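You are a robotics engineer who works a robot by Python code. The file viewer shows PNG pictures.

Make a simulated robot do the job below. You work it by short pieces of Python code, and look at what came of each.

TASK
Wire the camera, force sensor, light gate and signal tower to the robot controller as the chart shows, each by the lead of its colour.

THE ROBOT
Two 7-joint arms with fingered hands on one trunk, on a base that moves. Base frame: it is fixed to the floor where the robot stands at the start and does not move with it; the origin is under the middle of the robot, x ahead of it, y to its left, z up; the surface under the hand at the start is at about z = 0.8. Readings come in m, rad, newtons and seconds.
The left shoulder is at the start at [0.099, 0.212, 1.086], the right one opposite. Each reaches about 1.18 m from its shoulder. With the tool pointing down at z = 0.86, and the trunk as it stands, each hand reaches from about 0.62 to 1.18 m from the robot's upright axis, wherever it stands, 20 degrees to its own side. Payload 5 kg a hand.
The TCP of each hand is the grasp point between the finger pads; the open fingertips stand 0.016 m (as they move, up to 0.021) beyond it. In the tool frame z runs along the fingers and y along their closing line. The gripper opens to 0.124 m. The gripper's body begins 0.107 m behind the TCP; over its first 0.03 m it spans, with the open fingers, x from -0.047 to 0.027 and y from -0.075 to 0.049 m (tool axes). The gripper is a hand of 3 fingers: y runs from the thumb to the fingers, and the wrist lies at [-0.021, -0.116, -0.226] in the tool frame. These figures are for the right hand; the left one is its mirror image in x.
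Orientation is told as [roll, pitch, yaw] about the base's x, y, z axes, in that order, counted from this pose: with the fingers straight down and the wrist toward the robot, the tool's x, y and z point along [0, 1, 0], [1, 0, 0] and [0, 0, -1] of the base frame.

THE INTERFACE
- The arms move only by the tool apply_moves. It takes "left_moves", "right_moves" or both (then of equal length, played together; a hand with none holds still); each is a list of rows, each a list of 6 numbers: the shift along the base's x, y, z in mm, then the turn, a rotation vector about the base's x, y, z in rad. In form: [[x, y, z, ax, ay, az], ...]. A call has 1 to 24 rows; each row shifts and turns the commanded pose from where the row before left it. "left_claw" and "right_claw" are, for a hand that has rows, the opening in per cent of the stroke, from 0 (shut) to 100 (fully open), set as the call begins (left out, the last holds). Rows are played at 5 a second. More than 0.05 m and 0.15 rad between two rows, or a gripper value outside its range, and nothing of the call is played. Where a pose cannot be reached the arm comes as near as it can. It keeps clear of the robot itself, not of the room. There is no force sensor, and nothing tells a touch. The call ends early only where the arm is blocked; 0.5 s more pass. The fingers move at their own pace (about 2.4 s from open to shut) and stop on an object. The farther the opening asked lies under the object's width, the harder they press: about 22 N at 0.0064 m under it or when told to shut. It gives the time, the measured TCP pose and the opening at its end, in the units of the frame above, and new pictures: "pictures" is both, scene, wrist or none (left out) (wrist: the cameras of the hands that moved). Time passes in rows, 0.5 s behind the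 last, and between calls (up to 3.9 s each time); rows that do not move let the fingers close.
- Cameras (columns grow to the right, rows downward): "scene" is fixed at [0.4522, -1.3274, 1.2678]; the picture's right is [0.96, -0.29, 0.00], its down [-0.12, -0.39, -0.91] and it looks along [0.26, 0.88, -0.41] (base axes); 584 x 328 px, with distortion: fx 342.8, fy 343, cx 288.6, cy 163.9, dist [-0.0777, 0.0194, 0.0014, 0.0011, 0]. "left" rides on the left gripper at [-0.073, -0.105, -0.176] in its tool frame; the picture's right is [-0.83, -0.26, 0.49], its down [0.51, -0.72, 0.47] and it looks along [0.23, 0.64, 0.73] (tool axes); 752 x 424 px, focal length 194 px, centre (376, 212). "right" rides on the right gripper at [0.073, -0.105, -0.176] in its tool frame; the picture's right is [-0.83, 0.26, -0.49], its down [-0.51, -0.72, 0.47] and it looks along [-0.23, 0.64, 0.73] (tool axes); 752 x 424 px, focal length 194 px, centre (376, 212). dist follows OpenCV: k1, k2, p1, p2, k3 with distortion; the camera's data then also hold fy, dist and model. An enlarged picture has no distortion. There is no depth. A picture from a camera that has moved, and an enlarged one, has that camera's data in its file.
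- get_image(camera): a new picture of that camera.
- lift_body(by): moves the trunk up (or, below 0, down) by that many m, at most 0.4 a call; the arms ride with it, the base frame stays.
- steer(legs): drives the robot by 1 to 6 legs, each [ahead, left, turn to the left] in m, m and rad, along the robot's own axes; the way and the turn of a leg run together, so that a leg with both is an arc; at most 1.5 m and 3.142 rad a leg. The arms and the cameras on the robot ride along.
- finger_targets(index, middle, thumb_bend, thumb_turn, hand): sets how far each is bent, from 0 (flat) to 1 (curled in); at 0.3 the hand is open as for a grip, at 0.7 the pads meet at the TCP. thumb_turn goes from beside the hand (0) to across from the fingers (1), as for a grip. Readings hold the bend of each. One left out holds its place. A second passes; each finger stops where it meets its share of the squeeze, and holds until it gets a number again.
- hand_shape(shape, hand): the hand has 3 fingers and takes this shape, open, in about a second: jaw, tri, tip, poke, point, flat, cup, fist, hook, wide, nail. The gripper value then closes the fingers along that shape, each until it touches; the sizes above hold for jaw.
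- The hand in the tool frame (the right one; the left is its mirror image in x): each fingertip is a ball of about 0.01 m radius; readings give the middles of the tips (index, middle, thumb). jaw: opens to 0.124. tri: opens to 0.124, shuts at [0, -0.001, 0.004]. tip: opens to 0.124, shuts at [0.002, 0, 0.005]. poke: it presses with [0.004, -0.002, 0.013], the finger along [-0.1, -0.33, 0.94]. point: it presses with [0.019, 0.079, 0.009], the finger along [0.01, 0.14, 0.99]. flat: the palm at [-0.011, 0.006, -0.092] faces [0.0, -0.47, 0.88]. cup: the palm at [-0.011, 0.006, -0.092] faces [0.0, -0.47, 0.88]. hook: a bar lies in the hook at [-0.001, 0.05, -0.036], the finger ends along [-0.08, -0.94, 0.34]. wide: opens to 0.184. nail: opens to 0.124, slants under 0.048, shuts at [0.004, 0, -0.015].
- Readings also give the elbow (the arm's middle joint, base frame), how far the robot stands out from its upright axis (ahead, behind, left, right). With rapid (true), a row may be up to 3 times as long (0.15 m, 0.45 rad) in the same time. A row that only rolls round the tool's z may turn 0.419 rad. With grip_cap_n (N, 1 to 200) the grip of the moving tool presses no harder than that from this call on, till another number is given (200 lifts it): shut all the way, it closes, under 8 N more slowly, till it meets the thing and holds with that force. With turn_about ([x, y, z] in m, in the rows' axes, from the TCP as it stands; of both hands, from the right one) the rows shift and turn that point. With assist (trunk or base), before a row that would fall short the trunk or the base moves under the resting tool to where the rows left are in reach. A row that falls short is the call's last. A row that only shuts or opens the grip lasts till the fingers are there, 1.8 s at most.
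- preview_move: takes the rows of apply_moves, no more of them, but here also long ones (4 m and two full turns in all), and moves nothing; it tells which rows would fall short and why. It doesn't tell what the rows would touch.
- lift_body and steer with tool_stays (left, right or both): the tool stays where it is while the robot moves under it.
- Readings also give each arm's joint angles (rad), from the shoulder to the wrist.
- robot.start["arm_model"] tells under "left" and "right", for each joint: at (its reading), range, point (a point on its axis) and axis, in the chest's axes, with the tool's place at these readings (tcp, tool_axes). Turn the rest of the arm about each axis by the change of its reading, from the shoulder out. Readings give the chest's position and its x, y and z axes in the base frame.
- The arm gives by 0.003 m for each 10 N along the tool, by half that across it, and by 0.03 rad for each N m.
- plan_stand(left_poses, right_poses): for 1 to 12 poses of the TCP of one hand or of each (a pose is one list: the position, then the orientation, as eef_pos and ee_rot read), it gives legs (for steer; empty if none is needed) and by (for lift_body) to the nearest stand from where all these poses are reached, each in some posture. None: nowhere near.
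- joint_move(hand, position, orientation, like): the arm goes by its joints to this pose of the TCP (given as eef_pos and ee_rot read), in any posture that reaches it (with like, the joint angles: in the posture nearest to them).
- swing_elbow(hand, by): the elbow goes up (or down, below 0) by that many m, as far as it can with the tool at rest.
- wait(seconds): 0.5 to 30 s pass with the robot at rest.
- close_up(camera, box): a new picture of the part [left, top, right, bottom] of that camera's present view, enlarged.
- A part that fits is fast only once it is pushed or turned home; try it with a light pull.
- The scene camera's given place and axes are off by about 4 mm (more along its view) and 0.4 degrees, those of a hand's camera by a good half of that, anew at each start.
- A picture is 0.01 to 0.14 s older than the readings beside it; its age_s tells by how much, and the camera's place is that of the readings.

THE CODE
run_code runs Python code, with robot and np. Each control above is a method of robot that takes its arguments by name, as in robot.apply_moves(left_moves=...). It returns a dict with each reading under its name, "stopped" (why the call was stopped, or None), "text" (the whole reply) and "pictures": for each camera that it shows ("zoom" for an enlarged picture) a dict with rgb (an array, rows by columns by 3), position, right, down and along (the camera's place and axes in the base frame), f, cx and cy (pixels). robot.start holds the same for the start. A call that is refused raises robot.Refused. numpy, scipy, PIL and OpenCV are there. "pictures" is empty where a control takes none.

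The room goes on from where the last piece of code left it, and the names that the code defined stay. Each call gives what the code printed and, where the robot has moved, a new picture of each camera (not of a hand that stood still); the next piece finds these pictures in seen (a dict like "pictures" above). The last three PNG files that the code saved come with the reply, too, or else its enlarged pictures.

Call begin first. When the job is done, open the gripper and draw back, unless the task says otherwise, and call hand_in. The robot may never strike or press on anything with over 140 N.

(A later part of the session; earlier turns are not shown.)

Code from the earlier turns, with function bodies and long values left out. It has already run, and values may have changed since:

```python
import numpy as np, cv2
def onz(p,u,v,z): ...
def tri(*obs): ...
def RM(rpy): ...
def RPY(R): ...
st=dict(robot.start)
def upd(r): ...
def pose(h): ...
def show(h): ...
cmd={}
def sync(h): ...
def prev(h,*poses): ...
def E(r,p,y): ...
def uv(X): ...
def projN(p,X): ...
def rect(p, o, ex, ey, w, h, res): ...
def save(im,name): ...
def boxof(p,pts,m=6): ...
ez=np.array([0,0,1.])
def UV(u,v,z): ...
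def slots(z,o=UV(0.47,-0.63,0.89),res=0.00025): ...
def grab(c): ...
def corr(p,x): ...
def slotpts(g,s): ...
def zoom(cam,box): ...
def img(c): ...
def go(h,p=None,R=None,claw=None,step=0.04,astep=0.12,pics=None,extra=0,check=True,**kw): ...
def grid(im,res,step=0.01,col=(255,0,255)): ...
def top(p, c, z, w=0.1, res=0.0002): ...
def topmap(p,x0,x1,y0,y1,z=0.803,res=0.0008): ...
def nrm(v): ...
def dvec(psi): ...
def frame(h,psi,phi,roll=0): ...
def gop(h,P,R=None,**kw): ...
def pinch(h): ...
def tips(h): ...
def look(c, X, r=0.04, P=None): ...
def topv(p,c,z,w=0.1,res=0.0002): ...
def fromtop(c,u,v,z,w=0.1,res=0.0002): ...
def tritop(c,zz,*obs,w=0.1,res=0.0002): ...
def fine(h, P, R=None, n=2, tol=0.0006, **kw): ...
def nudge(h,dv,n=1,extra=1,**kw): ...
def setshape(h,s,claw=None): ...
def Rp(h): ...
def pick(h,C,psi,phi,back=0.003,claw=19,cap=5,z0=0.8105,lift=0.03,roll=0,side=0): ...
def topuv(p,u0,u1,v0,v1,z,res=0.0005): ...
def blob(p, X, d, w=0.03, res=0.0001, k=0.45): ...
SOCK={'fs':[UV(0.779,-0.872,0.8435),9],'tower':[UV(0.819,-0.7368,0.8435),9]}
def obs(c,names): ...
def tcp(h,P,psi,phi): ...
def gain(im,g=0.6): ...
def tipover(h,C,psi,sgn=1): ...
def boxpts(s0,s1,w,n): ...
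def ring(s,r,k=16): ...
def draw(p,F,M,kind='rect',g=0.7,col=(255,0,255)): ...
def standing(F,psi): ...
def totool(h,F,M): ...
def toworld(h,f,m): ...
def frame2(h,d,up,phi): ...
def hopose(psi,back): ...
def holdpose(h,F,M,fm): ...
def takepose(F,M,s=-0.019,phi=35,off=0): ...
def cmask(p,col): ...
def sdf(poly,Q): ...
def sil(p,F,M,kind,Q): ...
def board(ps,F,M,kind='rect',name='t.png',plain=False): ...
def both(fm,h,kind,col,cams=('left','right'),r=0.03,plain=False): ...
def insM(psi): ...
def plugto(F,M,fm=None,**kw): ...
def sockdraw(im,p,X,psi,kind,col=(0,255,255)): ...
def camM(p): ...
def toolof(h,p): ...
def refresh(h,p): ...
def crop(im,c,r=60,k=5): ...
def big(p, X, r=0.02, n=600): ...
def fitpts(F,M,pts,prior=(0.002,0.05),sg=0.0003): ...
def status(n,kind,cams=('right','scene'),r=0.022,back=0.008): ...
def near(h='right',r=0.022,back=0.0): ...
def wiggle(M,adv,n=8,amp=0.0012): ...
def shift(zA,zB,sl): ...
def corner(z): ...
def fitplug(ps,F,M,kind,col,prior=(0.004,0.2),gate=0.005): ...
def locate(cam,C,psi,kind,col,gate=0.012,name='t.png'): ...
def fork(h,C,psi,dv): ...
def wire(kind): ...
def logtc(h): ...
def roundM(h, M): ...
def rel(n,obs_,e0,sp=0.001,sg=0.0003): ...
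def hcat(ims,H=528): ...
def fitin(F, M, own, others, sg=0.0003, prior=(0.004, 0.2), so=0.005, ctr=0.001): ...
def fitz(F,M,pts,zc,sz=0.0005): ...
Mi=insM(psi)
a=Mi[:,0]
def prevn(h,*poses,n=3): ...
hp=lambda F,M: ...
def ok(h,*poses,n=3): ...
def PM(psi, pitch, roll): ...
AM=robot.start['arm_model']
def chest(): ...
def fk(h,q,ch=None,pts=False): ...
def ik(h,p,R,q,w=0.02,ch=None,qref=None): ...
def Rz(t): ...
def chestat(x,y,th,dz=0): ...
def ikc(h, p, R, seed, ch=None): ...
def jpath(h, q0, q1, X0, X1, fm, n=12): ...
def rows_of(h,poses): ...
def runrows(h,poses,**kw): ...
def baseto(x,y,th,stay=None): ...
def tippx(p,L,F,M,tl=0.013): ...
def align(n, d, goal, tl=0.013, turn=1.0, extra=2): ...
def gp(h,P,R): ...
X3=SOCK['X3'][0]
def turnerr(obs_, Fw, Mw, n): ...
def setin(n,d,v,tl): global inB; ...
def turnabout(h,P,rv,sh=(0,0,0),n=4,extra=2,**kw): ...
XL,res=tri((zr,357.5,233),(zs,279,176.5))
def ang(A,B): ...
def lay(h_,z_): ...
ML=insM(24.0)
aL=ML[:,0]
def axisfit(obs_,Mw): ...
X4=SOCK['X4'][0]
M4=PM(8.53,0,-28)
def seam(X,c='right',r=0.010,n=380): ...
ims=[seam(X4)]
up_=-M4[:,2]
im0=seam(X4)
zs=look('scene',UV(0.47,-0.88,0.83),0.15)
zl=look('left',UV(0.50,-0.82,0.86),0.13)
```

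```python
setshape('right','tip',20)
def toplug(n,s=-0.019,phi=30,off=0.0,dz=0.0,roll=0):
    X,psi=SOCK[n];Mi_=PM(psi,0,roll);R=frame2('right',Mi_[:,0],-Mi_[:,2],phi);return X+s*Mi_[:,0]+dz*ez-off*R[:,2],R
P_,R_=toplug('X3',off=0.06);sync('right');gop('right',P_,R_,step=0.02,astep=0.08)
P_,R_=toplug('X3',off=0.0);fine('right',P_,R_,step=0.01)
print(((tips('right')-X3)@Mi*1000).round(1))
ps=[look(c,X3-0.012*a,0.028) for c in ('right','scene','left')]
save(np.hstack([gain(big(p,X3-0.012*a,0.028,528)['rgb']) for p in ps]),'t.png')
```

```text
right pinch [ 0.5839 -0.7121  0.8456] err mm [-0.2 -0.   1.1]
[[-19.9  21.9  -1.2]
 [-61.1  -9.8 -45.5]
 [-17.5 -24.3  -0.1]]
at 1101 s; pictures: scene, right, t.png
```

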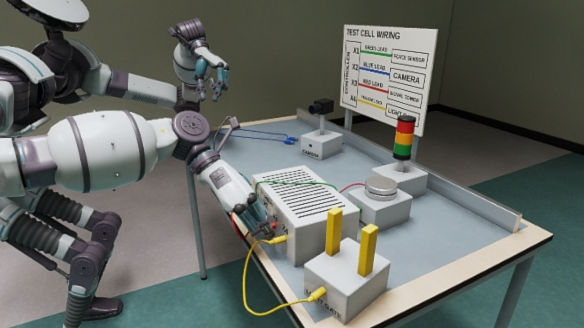

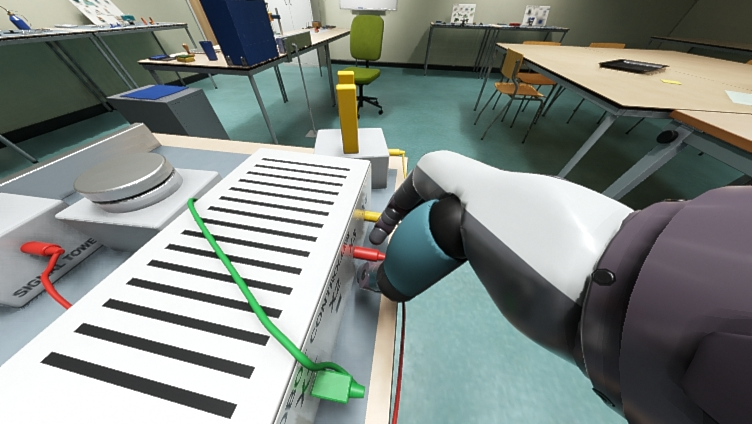

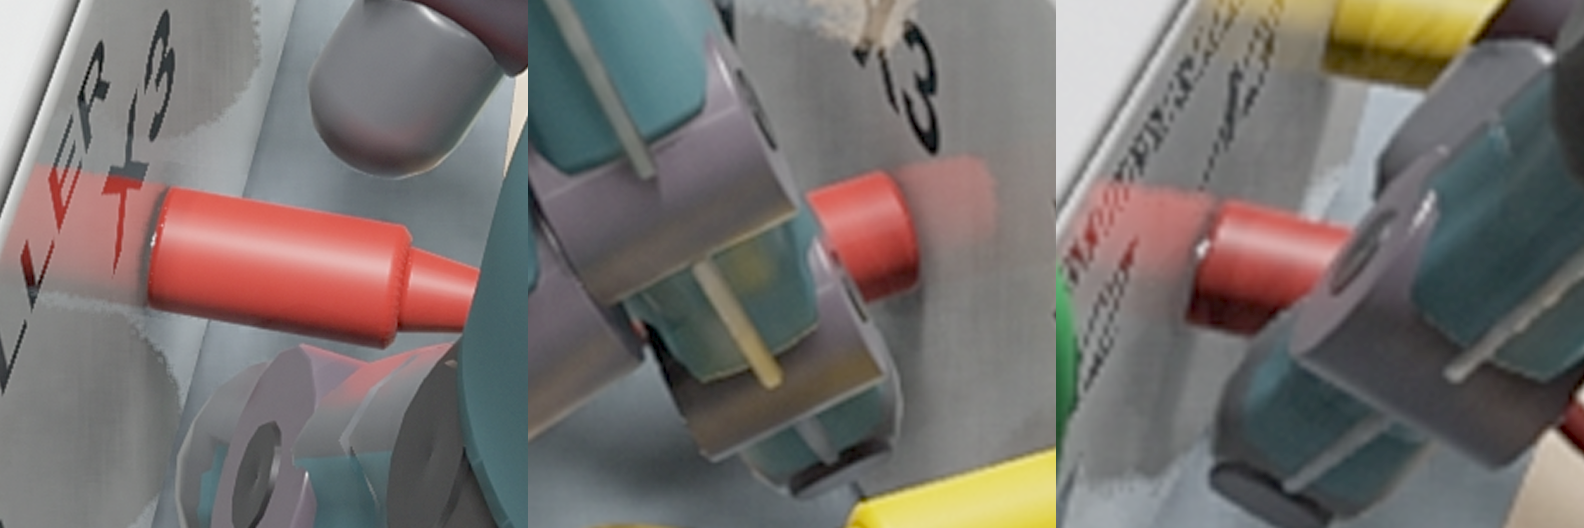

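```python
nudge('right',Mi@np.array([0.002,0.001,0.0005]),n=1,extra=1)
ims=[seam(X3)]
nudge('right',(0,0,0),extra=6,right_claw=0,grip_cap_n=22);print(st['right_gripper_width'],((tips('right')-X3)@Mi*1000).round(1));ims.append(seam(X3))
wiggle(Mi,0.005,n=12,amp=0.001);ims.append(seam(X3));print((cmd['right'][0]-pose('right')[0])@Mi*1000)
ims.append(seam(X3,'scene'));ims.append(seam(X3,'left'))
save(np.hstack(ims),'t.png')
```

```text
0.0091 [[-16.   13.3  -1.2]
 [-67.   -7.8 -58.1]
 [-17.2 -14.3  -0.4]]
[ 3.0707 -0.3188  3.448 ]
at 1108 s; pictures: scene, right, t.png
```

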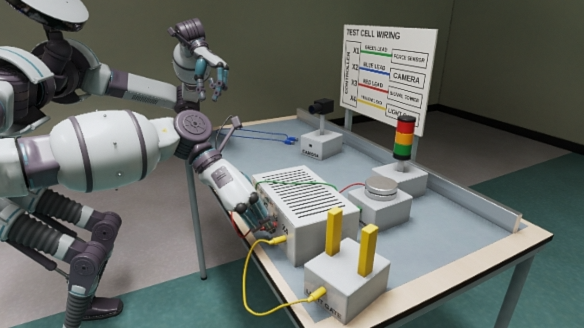

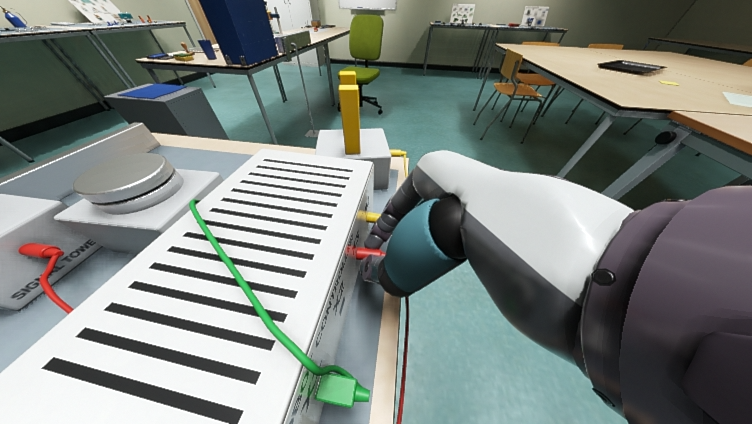

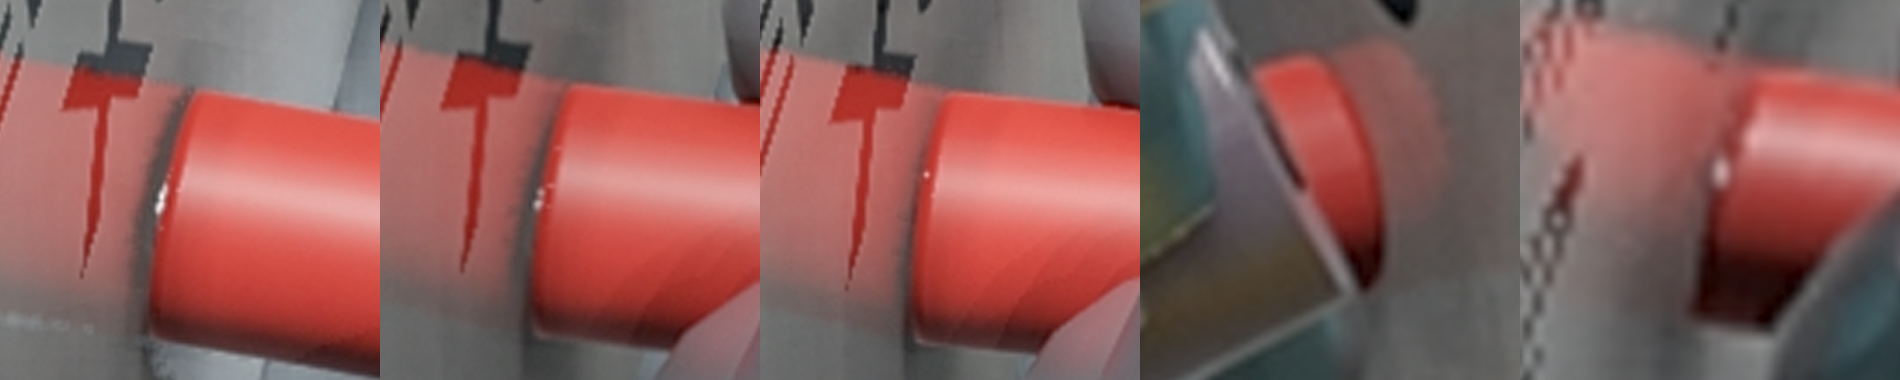

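```python
nudge('right',Mi@np.array([0.001,-0.001,0.0003]),n=3,extra=2);ims=[seam(X3)]
wiggle(Mi,0.0005,n=8,amp=0.0006);ims.append(seam(X3));print((cmd['right'][0]-pose('right')[0])@Mi*1000)
nudge('right',-0.0015*a,n=1,extra=0)
nudge('right',(0,0,0),extra=4,right_claw=20)
sync('right');nudge('right',-0.004*a+(0,0,0.004),n=2,extra=1)
ims+= [seam(X3),seam(X3,'scene'),seam(X3,'left')]
save(np.hstack(ims),'t.png')
```

```text
[ 5.2036 -0.8194  3.648 ]
at 1114 s; pictures: scene, right, t.png
```

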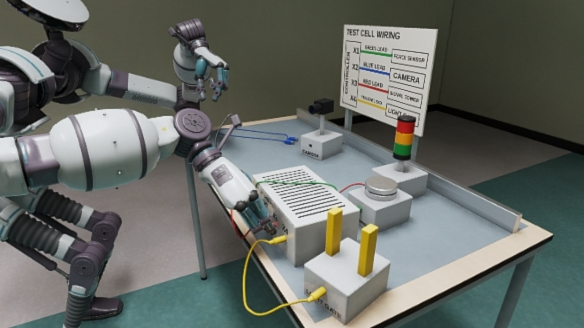

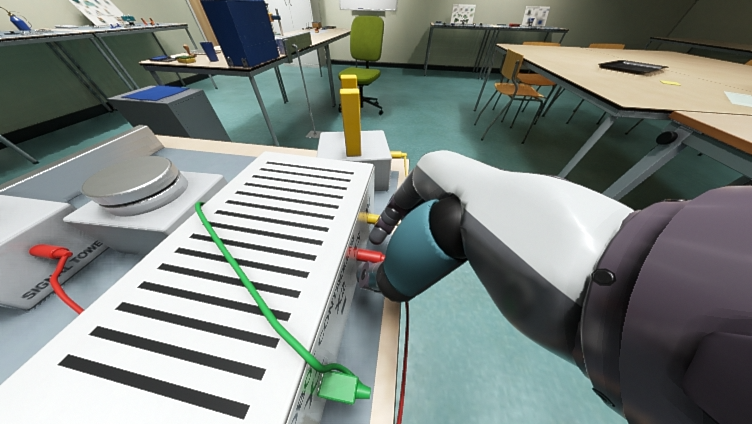

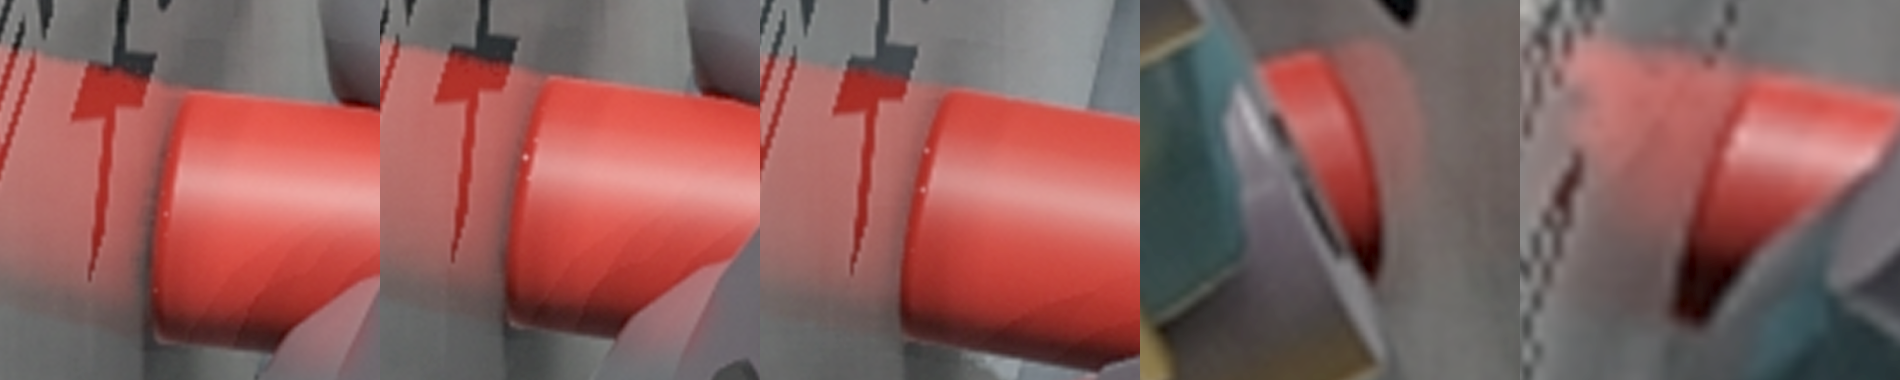

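```python
sync('right');Rr=cmd['right'][1]
nudge('right',-0.07*Rr[:,2],n=5,extra=0)
SOCK['LG']=[XL+0.003*aL,24.0];XL2=SOCK['LG'][0]
P_,R_=toplug('LG',off=0.07);gop('right',P_,R_,step=0.025,astep=0.08)
P_,R_=toplug('LG',s=-0.018,off=0.0);fine('right',P_,R_,step=0.01)
print(((tips('right')-XL2)@ML*1000).round(1))
ps=[look(c,XL2-0.012*aL,0.028) for c in ('right','scene','left')]
save(np.hstack([gain(big(p,XL2-0.012*aL,0.028,528)['rgb']) for p in ps]),'t.png')
```

```text
right pinch [ 0.6157 -0.9241  0.8439] err mm [-0.3  0.2 -0.4]
[[-19.   21.5   0.8]
 [-60.5 -10.4 -44.8]
 [-18.2 -23.3   0.5]]
at 1121 s; pictures: scene, right, t.png
```

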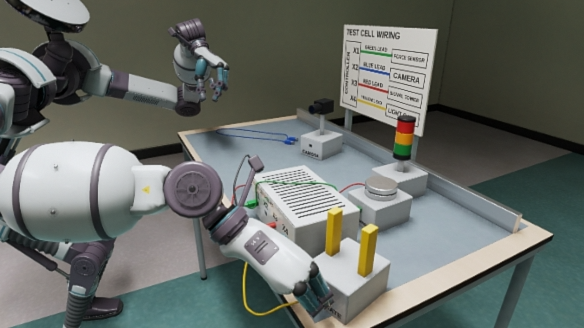

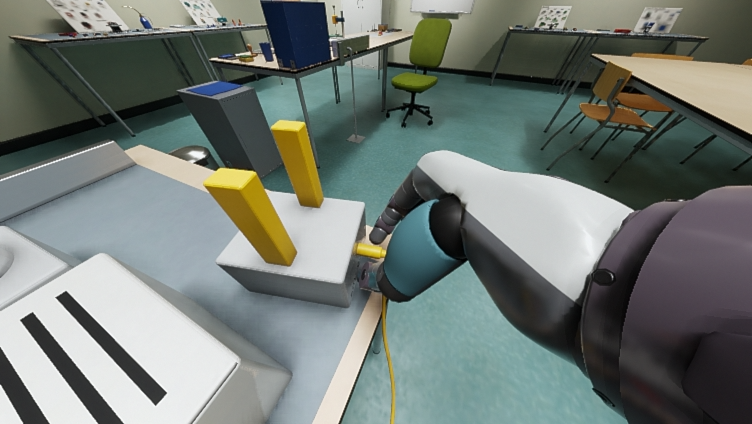

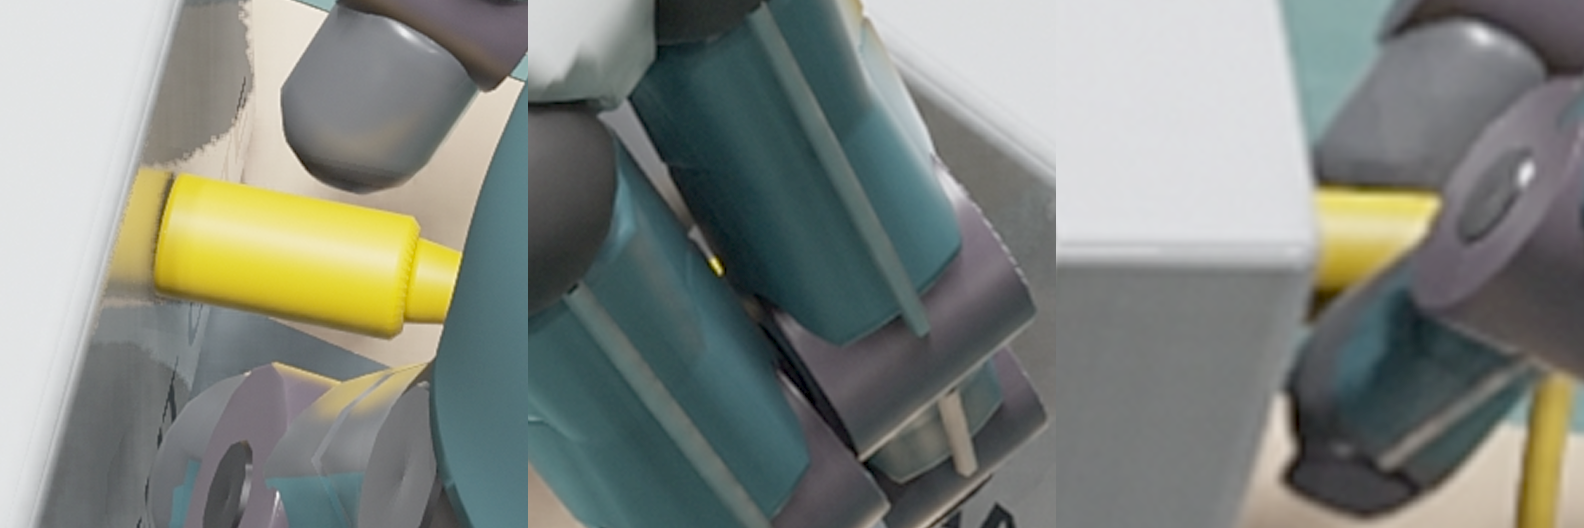

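```python
nudge('right',ML@np.array([-0.001,0.002,0]),n=1,extra=1)
ims=[seam(XL2)]
nudge('right',(0,0,0),extra=6,right_claw=0,grip_cap_n=20);print(st['right_gripper_width'],((tips('right')-XL2)@ML*1000).round(1));ims.append(seam(XL2))
wiggle(ML,0.0035,n=12,amp=0.0007);ims.append(seam(XL2));print((cmd['right'][0]-pose('right')[0])@ML*1000)
save(np.hstack(ims),'t.png')
```

```text
0.0088 [[-16.2  15.7  -1.3]
 [-67.   -7.9 -56.4]
 [-19.3 -10.1   0.9]]
[2.7084 0.6049 0.6529]
at 1127 s; pictures: scene, right, t.png
```

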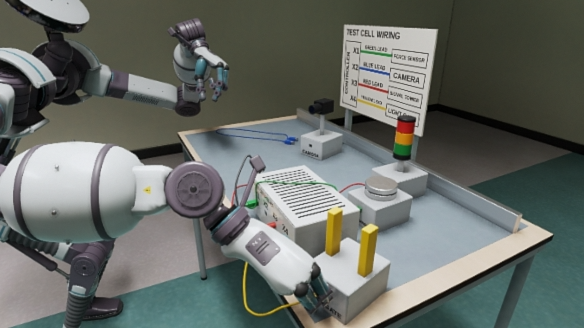

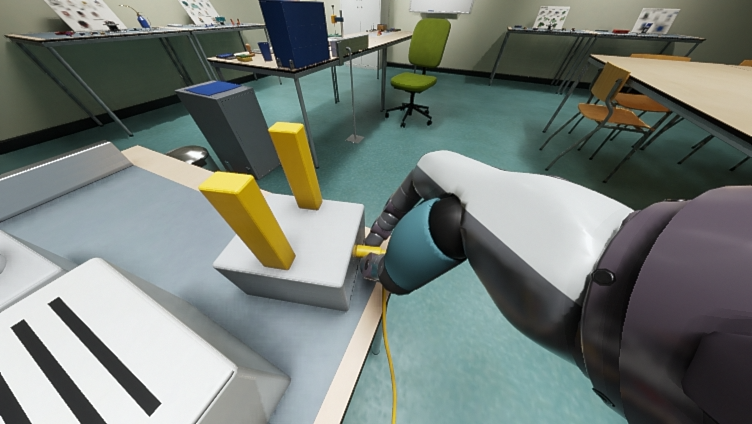

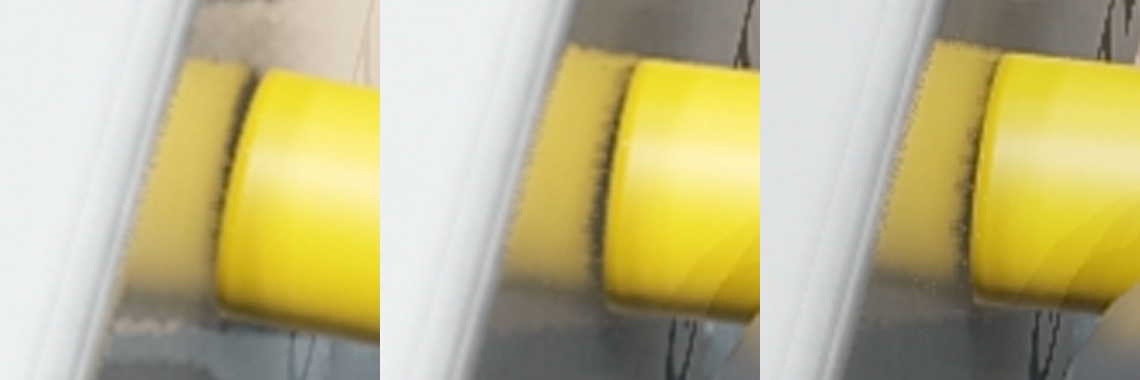

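```python
nudge('right',ML@np.array([0.001,-0.0012,0.0]),n=3,extra=2);ims=[seam(XL2)]
wiggle(ML,0.0005,n=8,amp=0.0005);ims.append(seam(XL2));print((cmd['right'][0]-pose('right')[0])@ML*1000)
nudge('right',-0.001*aL,n=1,extra=0)
nudge('right',(0,0,0),extra=4,right_claw=20)
sync('right');nudge('right',-0.004*aL+(0,0,0.004),n=2,extra=1)
ims+= [seam(XL2)]
Rr=cmd['right'][1];nudge('right',-0.08*Rr[:,2],n=6,extra=1)
go('right',cmd['right'][0]+np.array([0,0.05,0.10]),extra=1)
ims+=[seam(XL2,'scene')]
save(np.hstack(ims),'t.png')
```

```text
[ 4.5638 -0.6558  0.2529]
at 1136 s; pictures: scene, right, t.png
```

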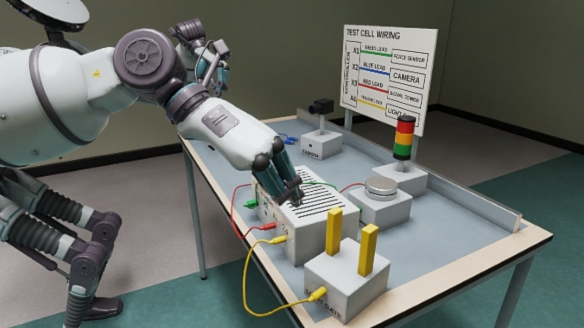

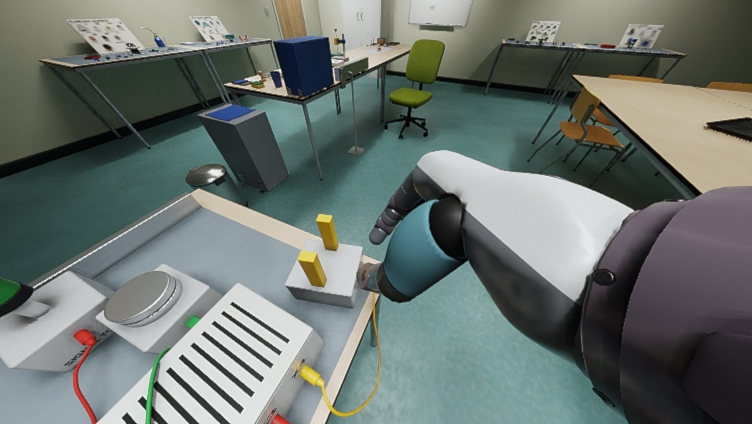

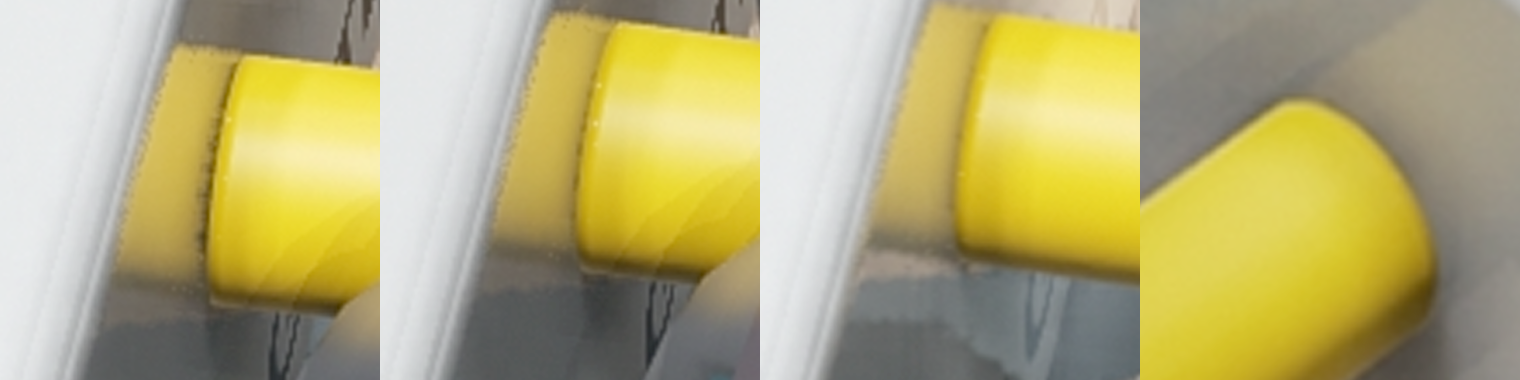

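```python
gop('left',(0.68,0.16,1.08),frame('left',-100,0))
sync('right')
gop('right',(0.62,-0.60,1.08),frame('right',50,30))
gop('right',(0.70,-0.42,0.98),frame('right',70,35),extra=1);print(np.round(st['right_joint angles'],2))
XC=np.array([0.847,-0.28,0.8445])
zr=look('right',XC+(0,0,0.04),0.11);zs=look('scene',XC+(0,0,0.04),0.11);zl=look('left',np.array([0.88,-0.22,0.86]),0.14)
save(zr['rgb'],'a.png');save(cv2.resize(zs['rgb'],None,fx=2,fy=2,interpolation=cv2.INTER_CUBIC),'b.png');save(zl['rgb'],'c.png')
```

```text
track err mm [ 1.7  1.5 -2.2] deg [ 0.  -0.1  0. ]
[ 1.96  1.11 -1.12  1.88  1.17 -1.02  1.32]
at 1143 s; pictures: scene, right, left, a.png, b.png, c.png
```

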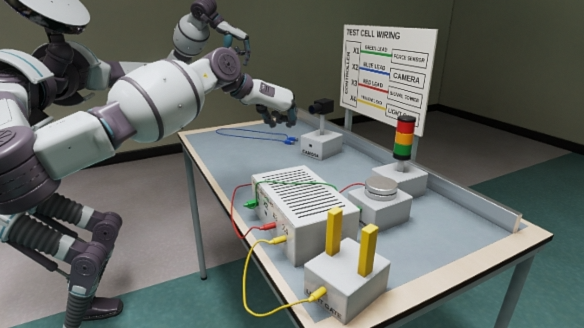

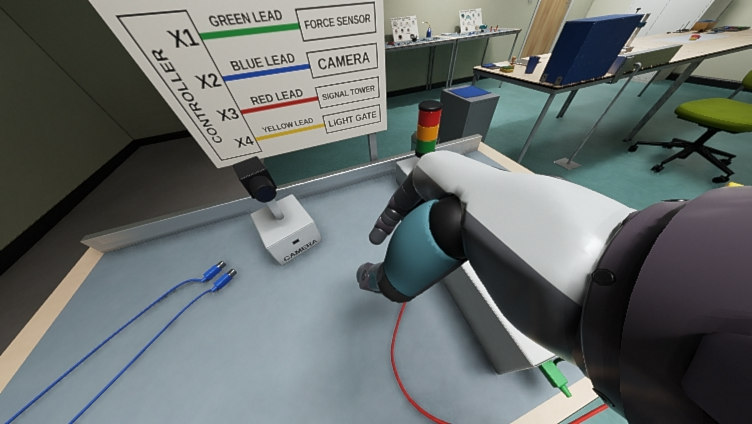

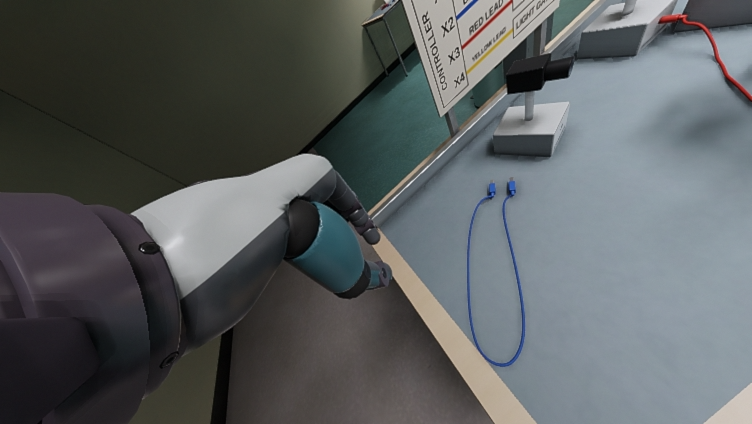

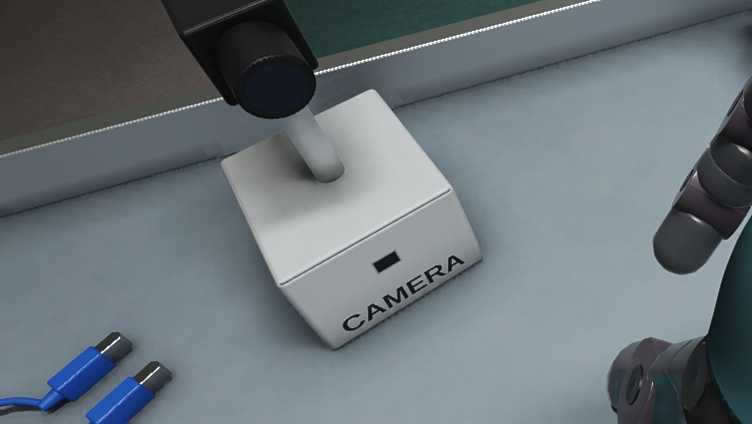

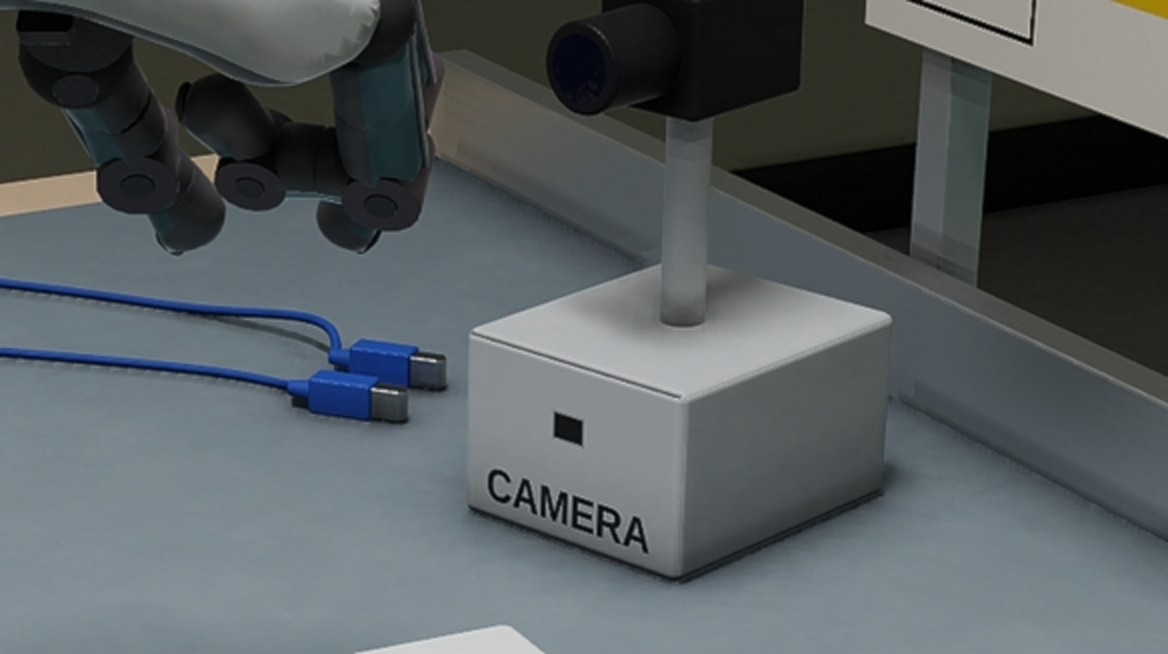

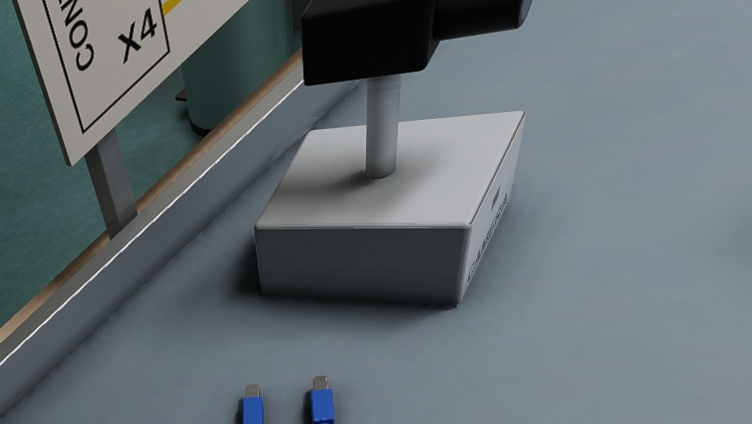

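```python
XC,res=tri((zr,386.5,262),(zs,284,214.3),(zl,497,197));print(XC,res,onz(zr,386.5,262,0.8445),onz(zs,284,214.3,0.8445))
A=onz(zr,279,287,0.868);B=onz(zr,453,190,0.868);Cc=onz(zr,374,88,0.868);D=onz(zr,220,160,0.868);print(A,B,Cc,D,ang(A,B)+90,ang(B,Cc),ang(A,D))
A=onz(zs,234.5,166,0.868);B=onz(zs,342,200,0.868);Cc=onz(zs,446,158,0.868);print(A,B,Cc,ang(A,B)+90,ang(B,Cc))
A=onz(zl,469,226,0.868);B=onz(zl,525,111,0.868);D=onz(zl,255,227,0.868);print(A,B,D,ang(A,B)+90,ang(A,D))
L,res=tri((zr,275,87),(zs,289,35));print('lens',L,res)
pr=img('right');pl=img('left')
Cn,res=tri((pr,219,168),(pl,444,119));print('chart corner',Cn,uv(Cn),res)
B1,p1,F1,M1=locate('left',(0.843,-0.095),-38,'rect','blue',name='a.png',gate=0.006)
B2,p2,F2,M2=locate('left',(0.817,-0.122),-38,'rect','blue',name='b.png',gate=0.006)
```

```text
[ 0.8456 -0.271   0.8446] [0.0007, 0.0004, 0.0005] [ 0.845  -0.2715  0.8445] [ 0.8459 -0.2697  0.8445]
[ 0.8222 -0.2285  0.868 ] [ 0.8684 -0.3144  0.868 ] [ 0.9731 -0.258   0.868 ] [ 0.9274 -0.1715  0.868 ] 28.296215361096266 28.332271799067016 28.423137859569067
[ 0.8238 -0.2269  0.868 ] [ 0.8703 -0.3143  0.868 ] [ 0.9739 -0.2549  0.868 ] 28.058608539919604 29.800914393365908
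[ 0.8236 -0.2257  0.868 ] [ 0.8706 -0.3116  0.868 ] [ 0.9259 -0.1699  0.868 ] 28.699836432314157 28.618891057214558
lens [ 0.8464 -0.2701  0.972 ] [0.0005, 0.0005]
chart corner [ 1.0233 -0.1103  0.9319] [ 0.9934 -0.269   0.9319] [0.004, 0.004]
fit shift mm (axis,wide,narrow) [-11.3   0.   -2.9] turn deg [-0.  -5.8 -0. ]
fit shift mm (axis,wide,narrow) [-0.2  0.   0.1] turn deg [-0.   0.1  0. ]
centre [ 0.8357 -0.0856  0.808 ] psi -43.7
fit shift mm (axis,wide,narrow) [-8.9  0.  -0.6] turn deg [ 0.   2.8 -0. ]
fit shift mm (axis,wide,narrow) [-0.1  0.  -0. ] turn deg [ 0.  -0.1  0. ]
centre [ 0.8103 -0.116   0.808 ] psi -35.3
at 1143 s; pictures: a.png, b.png
```

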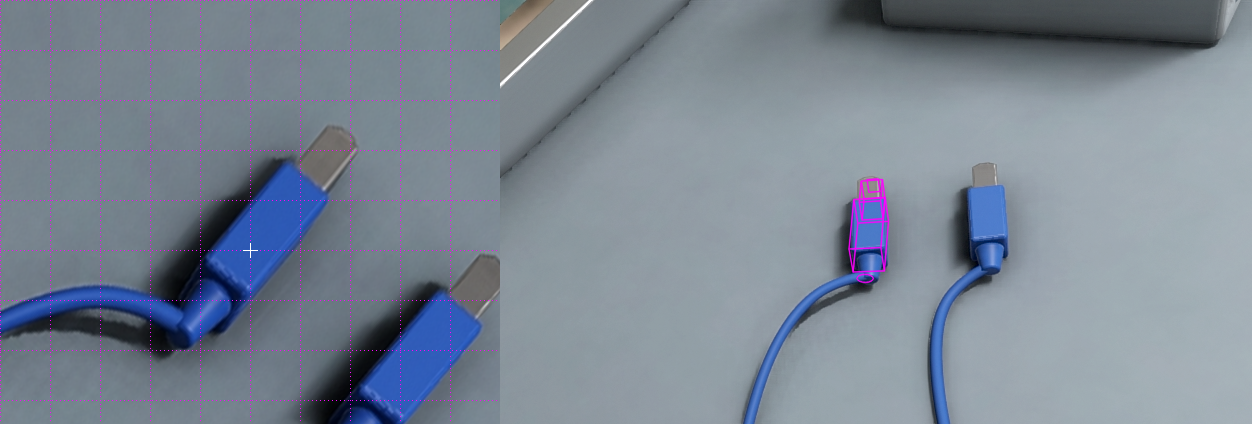

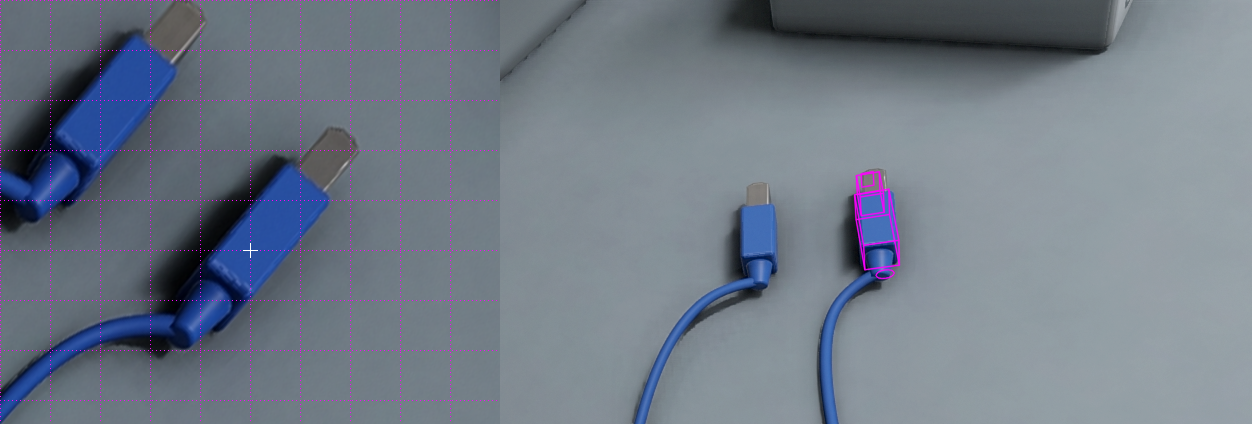

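```python
SOCK['CAM']=[XC,28.4]
ql=np.array(st['left_joint angles']);print(ql.round(2),AM['left']['range'])
for b in [(0.0,0.2,-0.3),(0.05,0.3,-0.5),(0.1,0.4,-0.6),(0.05,0.2,-0.5),(0.0,0.05,-0.3)]:
    ch=chestat(*b);print(b)
    for nm,pz in [('pick',gp('left',(B2[0],B2[1],0.8135),frame('left',141,8))),('put',gp('left',(0.70,-0.15,0.8135),frame('left',190,8))),('A',gp('left',(0.70,-0.15,0.8135),frame('left',190,30)))]:
        q,e,m=ikc('left',*pz,ql,ch);P=fk('left',q,ch,pts=True)[2];print('   ',nm,q.round(2),round(e,3),round(m,2),'elbow',P[3].round(2),'wrist uv',uv(P[5]).round(2),uv(P[6]).round(2))
```

```text
[ 1.84  0.92 -0.57  1.97  1.04 -1.8   0.69] [[-1.15192, 2.96706], [-0.40143, 2.56563], [-2.56563, 2.56563], [0.03491, 2.51327], [-2.86234, 2.86234], [-2.00713, 2.00713], [-3.00197, 3.00197]]
(0.0, 0.2, -0.3)
    pick [ 2.12  0.19 -1.52  0.8   2.21 -1.46 -1.27] 0.001 0.55 elbow [0.63 0.29 1.05] wrist uv [ 0.91 -0.19  1.03] [ 0.88 -0.21  0.99]
    put [ 1.64  0.32 -0.89  1.63  1.14 -1.31  0.04] 0.0 0.7 elbow [0.58 0.37 0.86] wrist uv [ 0.71 -0.12  1.03] [ 0.71 -0.16  0.99]
    A [ 1.65  0.31 -0.86  1.43  1.49 -1.31  0.01] 0.0 0.7 elbow [0.59 0.37 0.86] wrist uv [ 0.79 -0.12  1.  ] [ 0.77 -0.16  0.96]
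(0.05, 0.3, -0.5)
    pick [ 2.1   0.38 -1.5   1.01  2.16 -1.33 -1.09] 0.0 0.68 elbow [0.71 0.34 1.04] wrist uv [ 0.91 -0.19  1.03] [ 0.88 -0.21  0.99]
    put [ 1.61  0.39 -0.87  1.71  1.04 -1.31  0.21] 0.0 0.7 elbow [0.66 0.39 0.85] wrist uv [ 0.71 -0.12  1.03] [ 0.71 -0.16  0.99]
    A [ 1.56  0.36 -0.74  1.54  1.34 -1.31  0.17] 0.0 0.7 elbow [0.65 0.38 0.83] wrist uv [ 0.79 -0.12  1.  ] [ 0.77 -0.16  0.96]
(0.1, 0.4, -0.6)
    pick [ 2.03  0.34 -1.33  1.01  1.99 -1.32 -0.96] 0.0 0.69 elbow [0.75 0.37 1.01] wrist uv [ 0.91 -0.19  1.03] [ 0.88 -0.21  0.99]
    put [ 1.64  0.33 -0.9   1.65  0.94 -1.3   0.33] 0.0 0.71 elbow [0.71 0.4  0.86] wrist uv [ 0.71 -0.12  1.03] [ 0.71 -0.16  0.99]
    A [ 1.56  0.3  -0.74  1.51  1.22 -1.28  0.27] 0.0 0.7 elbow [0.69 0.4  0.83] wrist uv [ 0.79 -0.12  1.  ] [ 0.77 -0.16  0.96]
(0.05, 0.2, -0.5)
    pick [ 2.08  0.6  -1.47  1.26  2.15 -1.32 -1.06] 0.0 0.69 elbow [0.72 0.35 1.04] wrist uv [ 0.91 -0.19  1.03] [ 0.88 -0.21  0.99]
    put [ 1.54  0.59 -0.81  1.9   1.12 -1.31  0.22] 0.0 0.62 elbow [0.66 0.39 0.85] wrist uv [ 0.71 -0.12  1.03] [ 0.71 -0.16  0.99]
    A [ 1.48  0.55 -0.7   1.72  1.44 -1.31  0.17] 0.0 0.7 elbow [0.65 0.38 0.83] wrist uv [ 0.79 -0.12  1.  ] [ 0.77 -0.16  0.96]
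(0.0, 0.05, -0.3)
    pick [ 2.12  0.51 -1.54  1.13  2.22 -1.45 -1.27] 0.0 0.56 elbow [0.64 0.29 1.05] wrist uv [ 0.91 -0.19  1.03] [ 0.88 -0.21  0.99]
    put [ 1.55  0.61 -0.81  1.85  1.29 -1.31 -0.02] 0.0 0.66 elbow [0.56 0.36 0.86] wrist uv [ 0.71 -0.12  1.03] [ 0.71 -0.16  0.99]
    A [ 1.59  0.6  -0.84  1.64  1.65 -1.31 -0.04] 0.0 0.7 elbow [0.57 0.36 0.87] wrist uv [ 0.79 -0.12  1.  ] [ 0.77 -0.16  0.96]
at 1143 s; pictures: none, as the robot has not moved
```

```python
gop('right',(0.66,-0.48,1.05),frame('right',70,35))
baseto(-0.02,0.10,-0.35)
print(pose('left')[0],pose('right')[0])
Rl=frame('left',141,8)
gop('left',np.array([B2[0],B2[1],1.02])-0.05*dvec(-39),Rl,claw=16)
print(np.round(st['left_joint angles'],2),st['left_elbow'])
gop('left',np.array([B2[0],B2[1],0.88])+0.03*dvec(-39),Rl,step=0.025,extra=1)
print(np.round(st['left_joint angles'],2),st['left_elbow'])
z=look('left',(B1+B2)/2,0.05);zs=look('scene',(B1+B2)/2,0.05)
save(np.hstack([topv(z,B2,0.8155,0.1)[:424],z['rgb']]),'t.png')
```

```text
None [-0.0185, 0.1026, -0.355]
[0.7876 0.1375 1.0823] [ 0.6248 -0.4835  1.0515]
[ 2.05  0.45 -0.88  1.18  1.91 -1.85 -0.92] [0.626, 0.2851, 1.0353]
[ 1.98  0.3  -0.94  0.85  1.76 -1.78 -1.2 ] [0.6201, 0.2159, 1.0001]
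at 1152 s; pictures: scene, right, left, t.png
```

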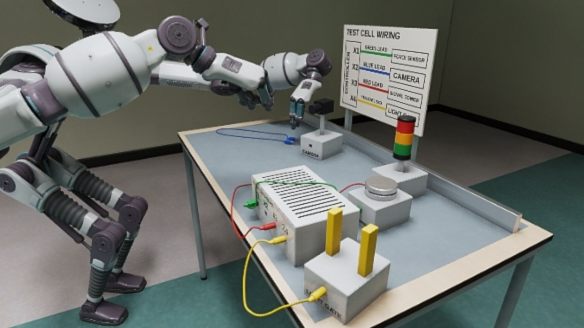

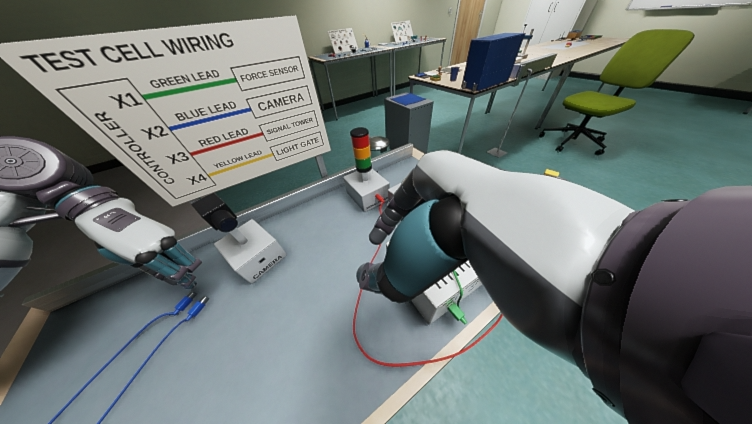

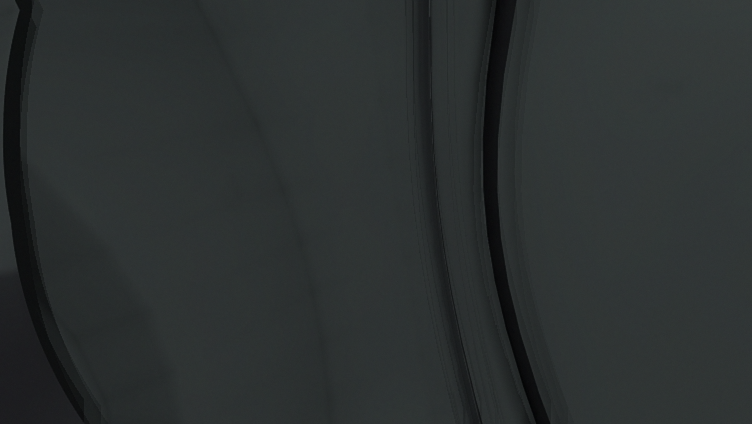

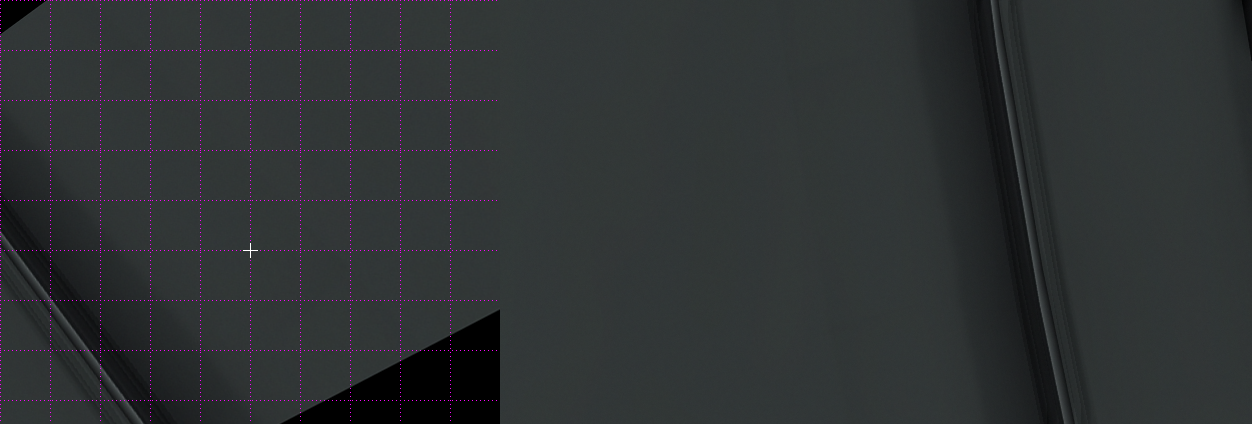

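```python
r=upd(robot.swing_elbow(hand='left',by=0.13));print(np.round(st['left_joint angles'],2),st['left_elbow']);sync('left')
z=look('left',(B1+B2)/2,0.05);zs=look('scene',(B1+B2)/2,0.05);zr=look('right',(B1+B2)/2,0.05)
Fa,Ma=standing(B2[:2]+0.0125*dvec(-39)[:2],-39)
save(hcat([draw(p,Fa,Ma,'rect') for p in (z,zs,zr)],360),'t.png')
```

```text
[ 2.34  0.36 -1.9   0.85  2.58 -1.46 -1.41] [0.6244, 0.2352, 1.1372]
at 1155 s; pictures: scene, t.png
```

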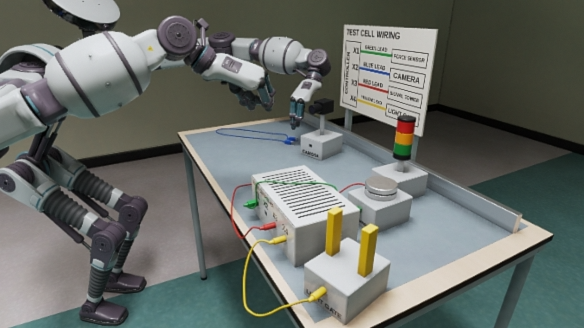

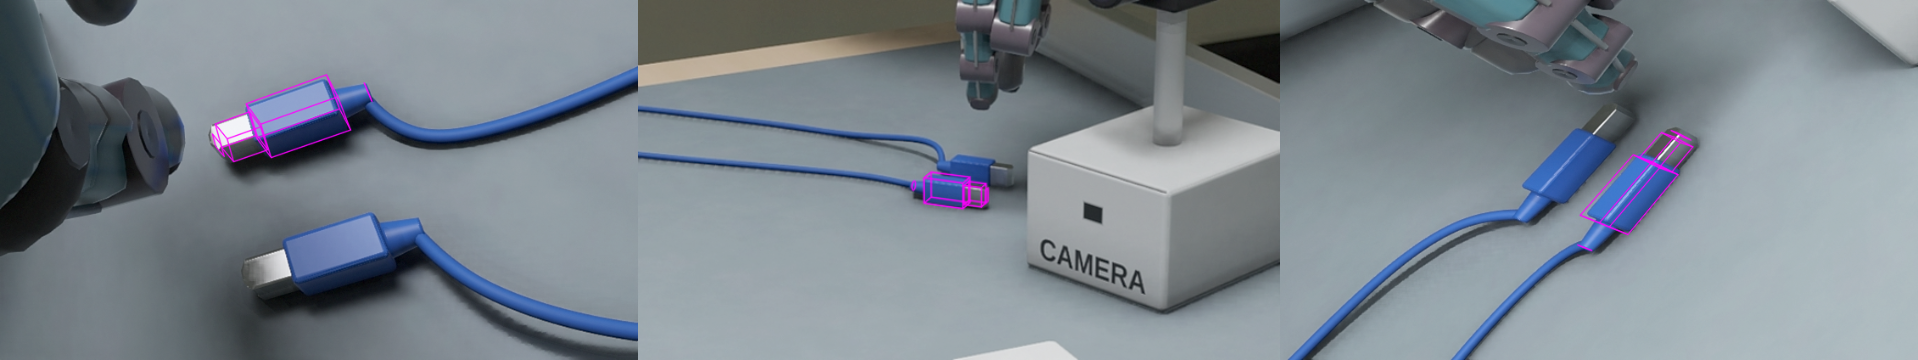

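```python
Fa,Ma=fitplug([z,zr],Fa,Ma,'rect','blue',prior=(0.002,1e-5,0.002,1e-4,0.05,1e-4),gate=0.002)
psi=np.degrees(np.arctan2(Ma[1,0],Ma[0,0]));print(Fa,psi)
pick('left',Fa-0.004*Ma[:,0],psi+180,16,back=0,claw=15,cap=8,z0=0.8135,lift=0)
print(np.round(st['left_joint angles'],2),st['left_elbow'])
inA=totool('left',Fa,Ma)
F2,M2,ps=both(inA,'left','rect','blue',('left','right','scene'))
```

```text
fit shift mm (axis,wide,narrow) [ 0.5 -0.   0.1] turn deg [-0.  -0.9  0. ]
[ 0.8202 -0.1244  0.808 ] -39.85416209382372
left pinch [ 0.8167 -0.1206  0.8273] err mm [-0.5  1.2 -0.2]
[ 0.818  -0.1236  0.8159] [0.8165 0.8141]
0 [ 0.8174 -0.1244  0.8154] [0.816  0.8136]
1 [ 0.8163 -0.1221  0.8142] [0.8149 0.8125]
2 [ 0.8166 -0.1222  0.814 ] [0.8146 0.8124]
shut [ 0.8171 -0.1222  0.8139] 0.0069 [-0.0032, 0.0118, 0.0055] [-0.0005, -0.0166, 0.0038]
[ 2.19  0.32 -1.73  0.77  2.41 -1.59 -1.35] [0.6246, 0.2178, 1.0698]
fit shift mm (axis,wide,narrow) [-1.8 -1.3 -1. ] turn deg [-0.6 -1.9  0.3]
at 1163 s; pictures: scene, left, t.png
```

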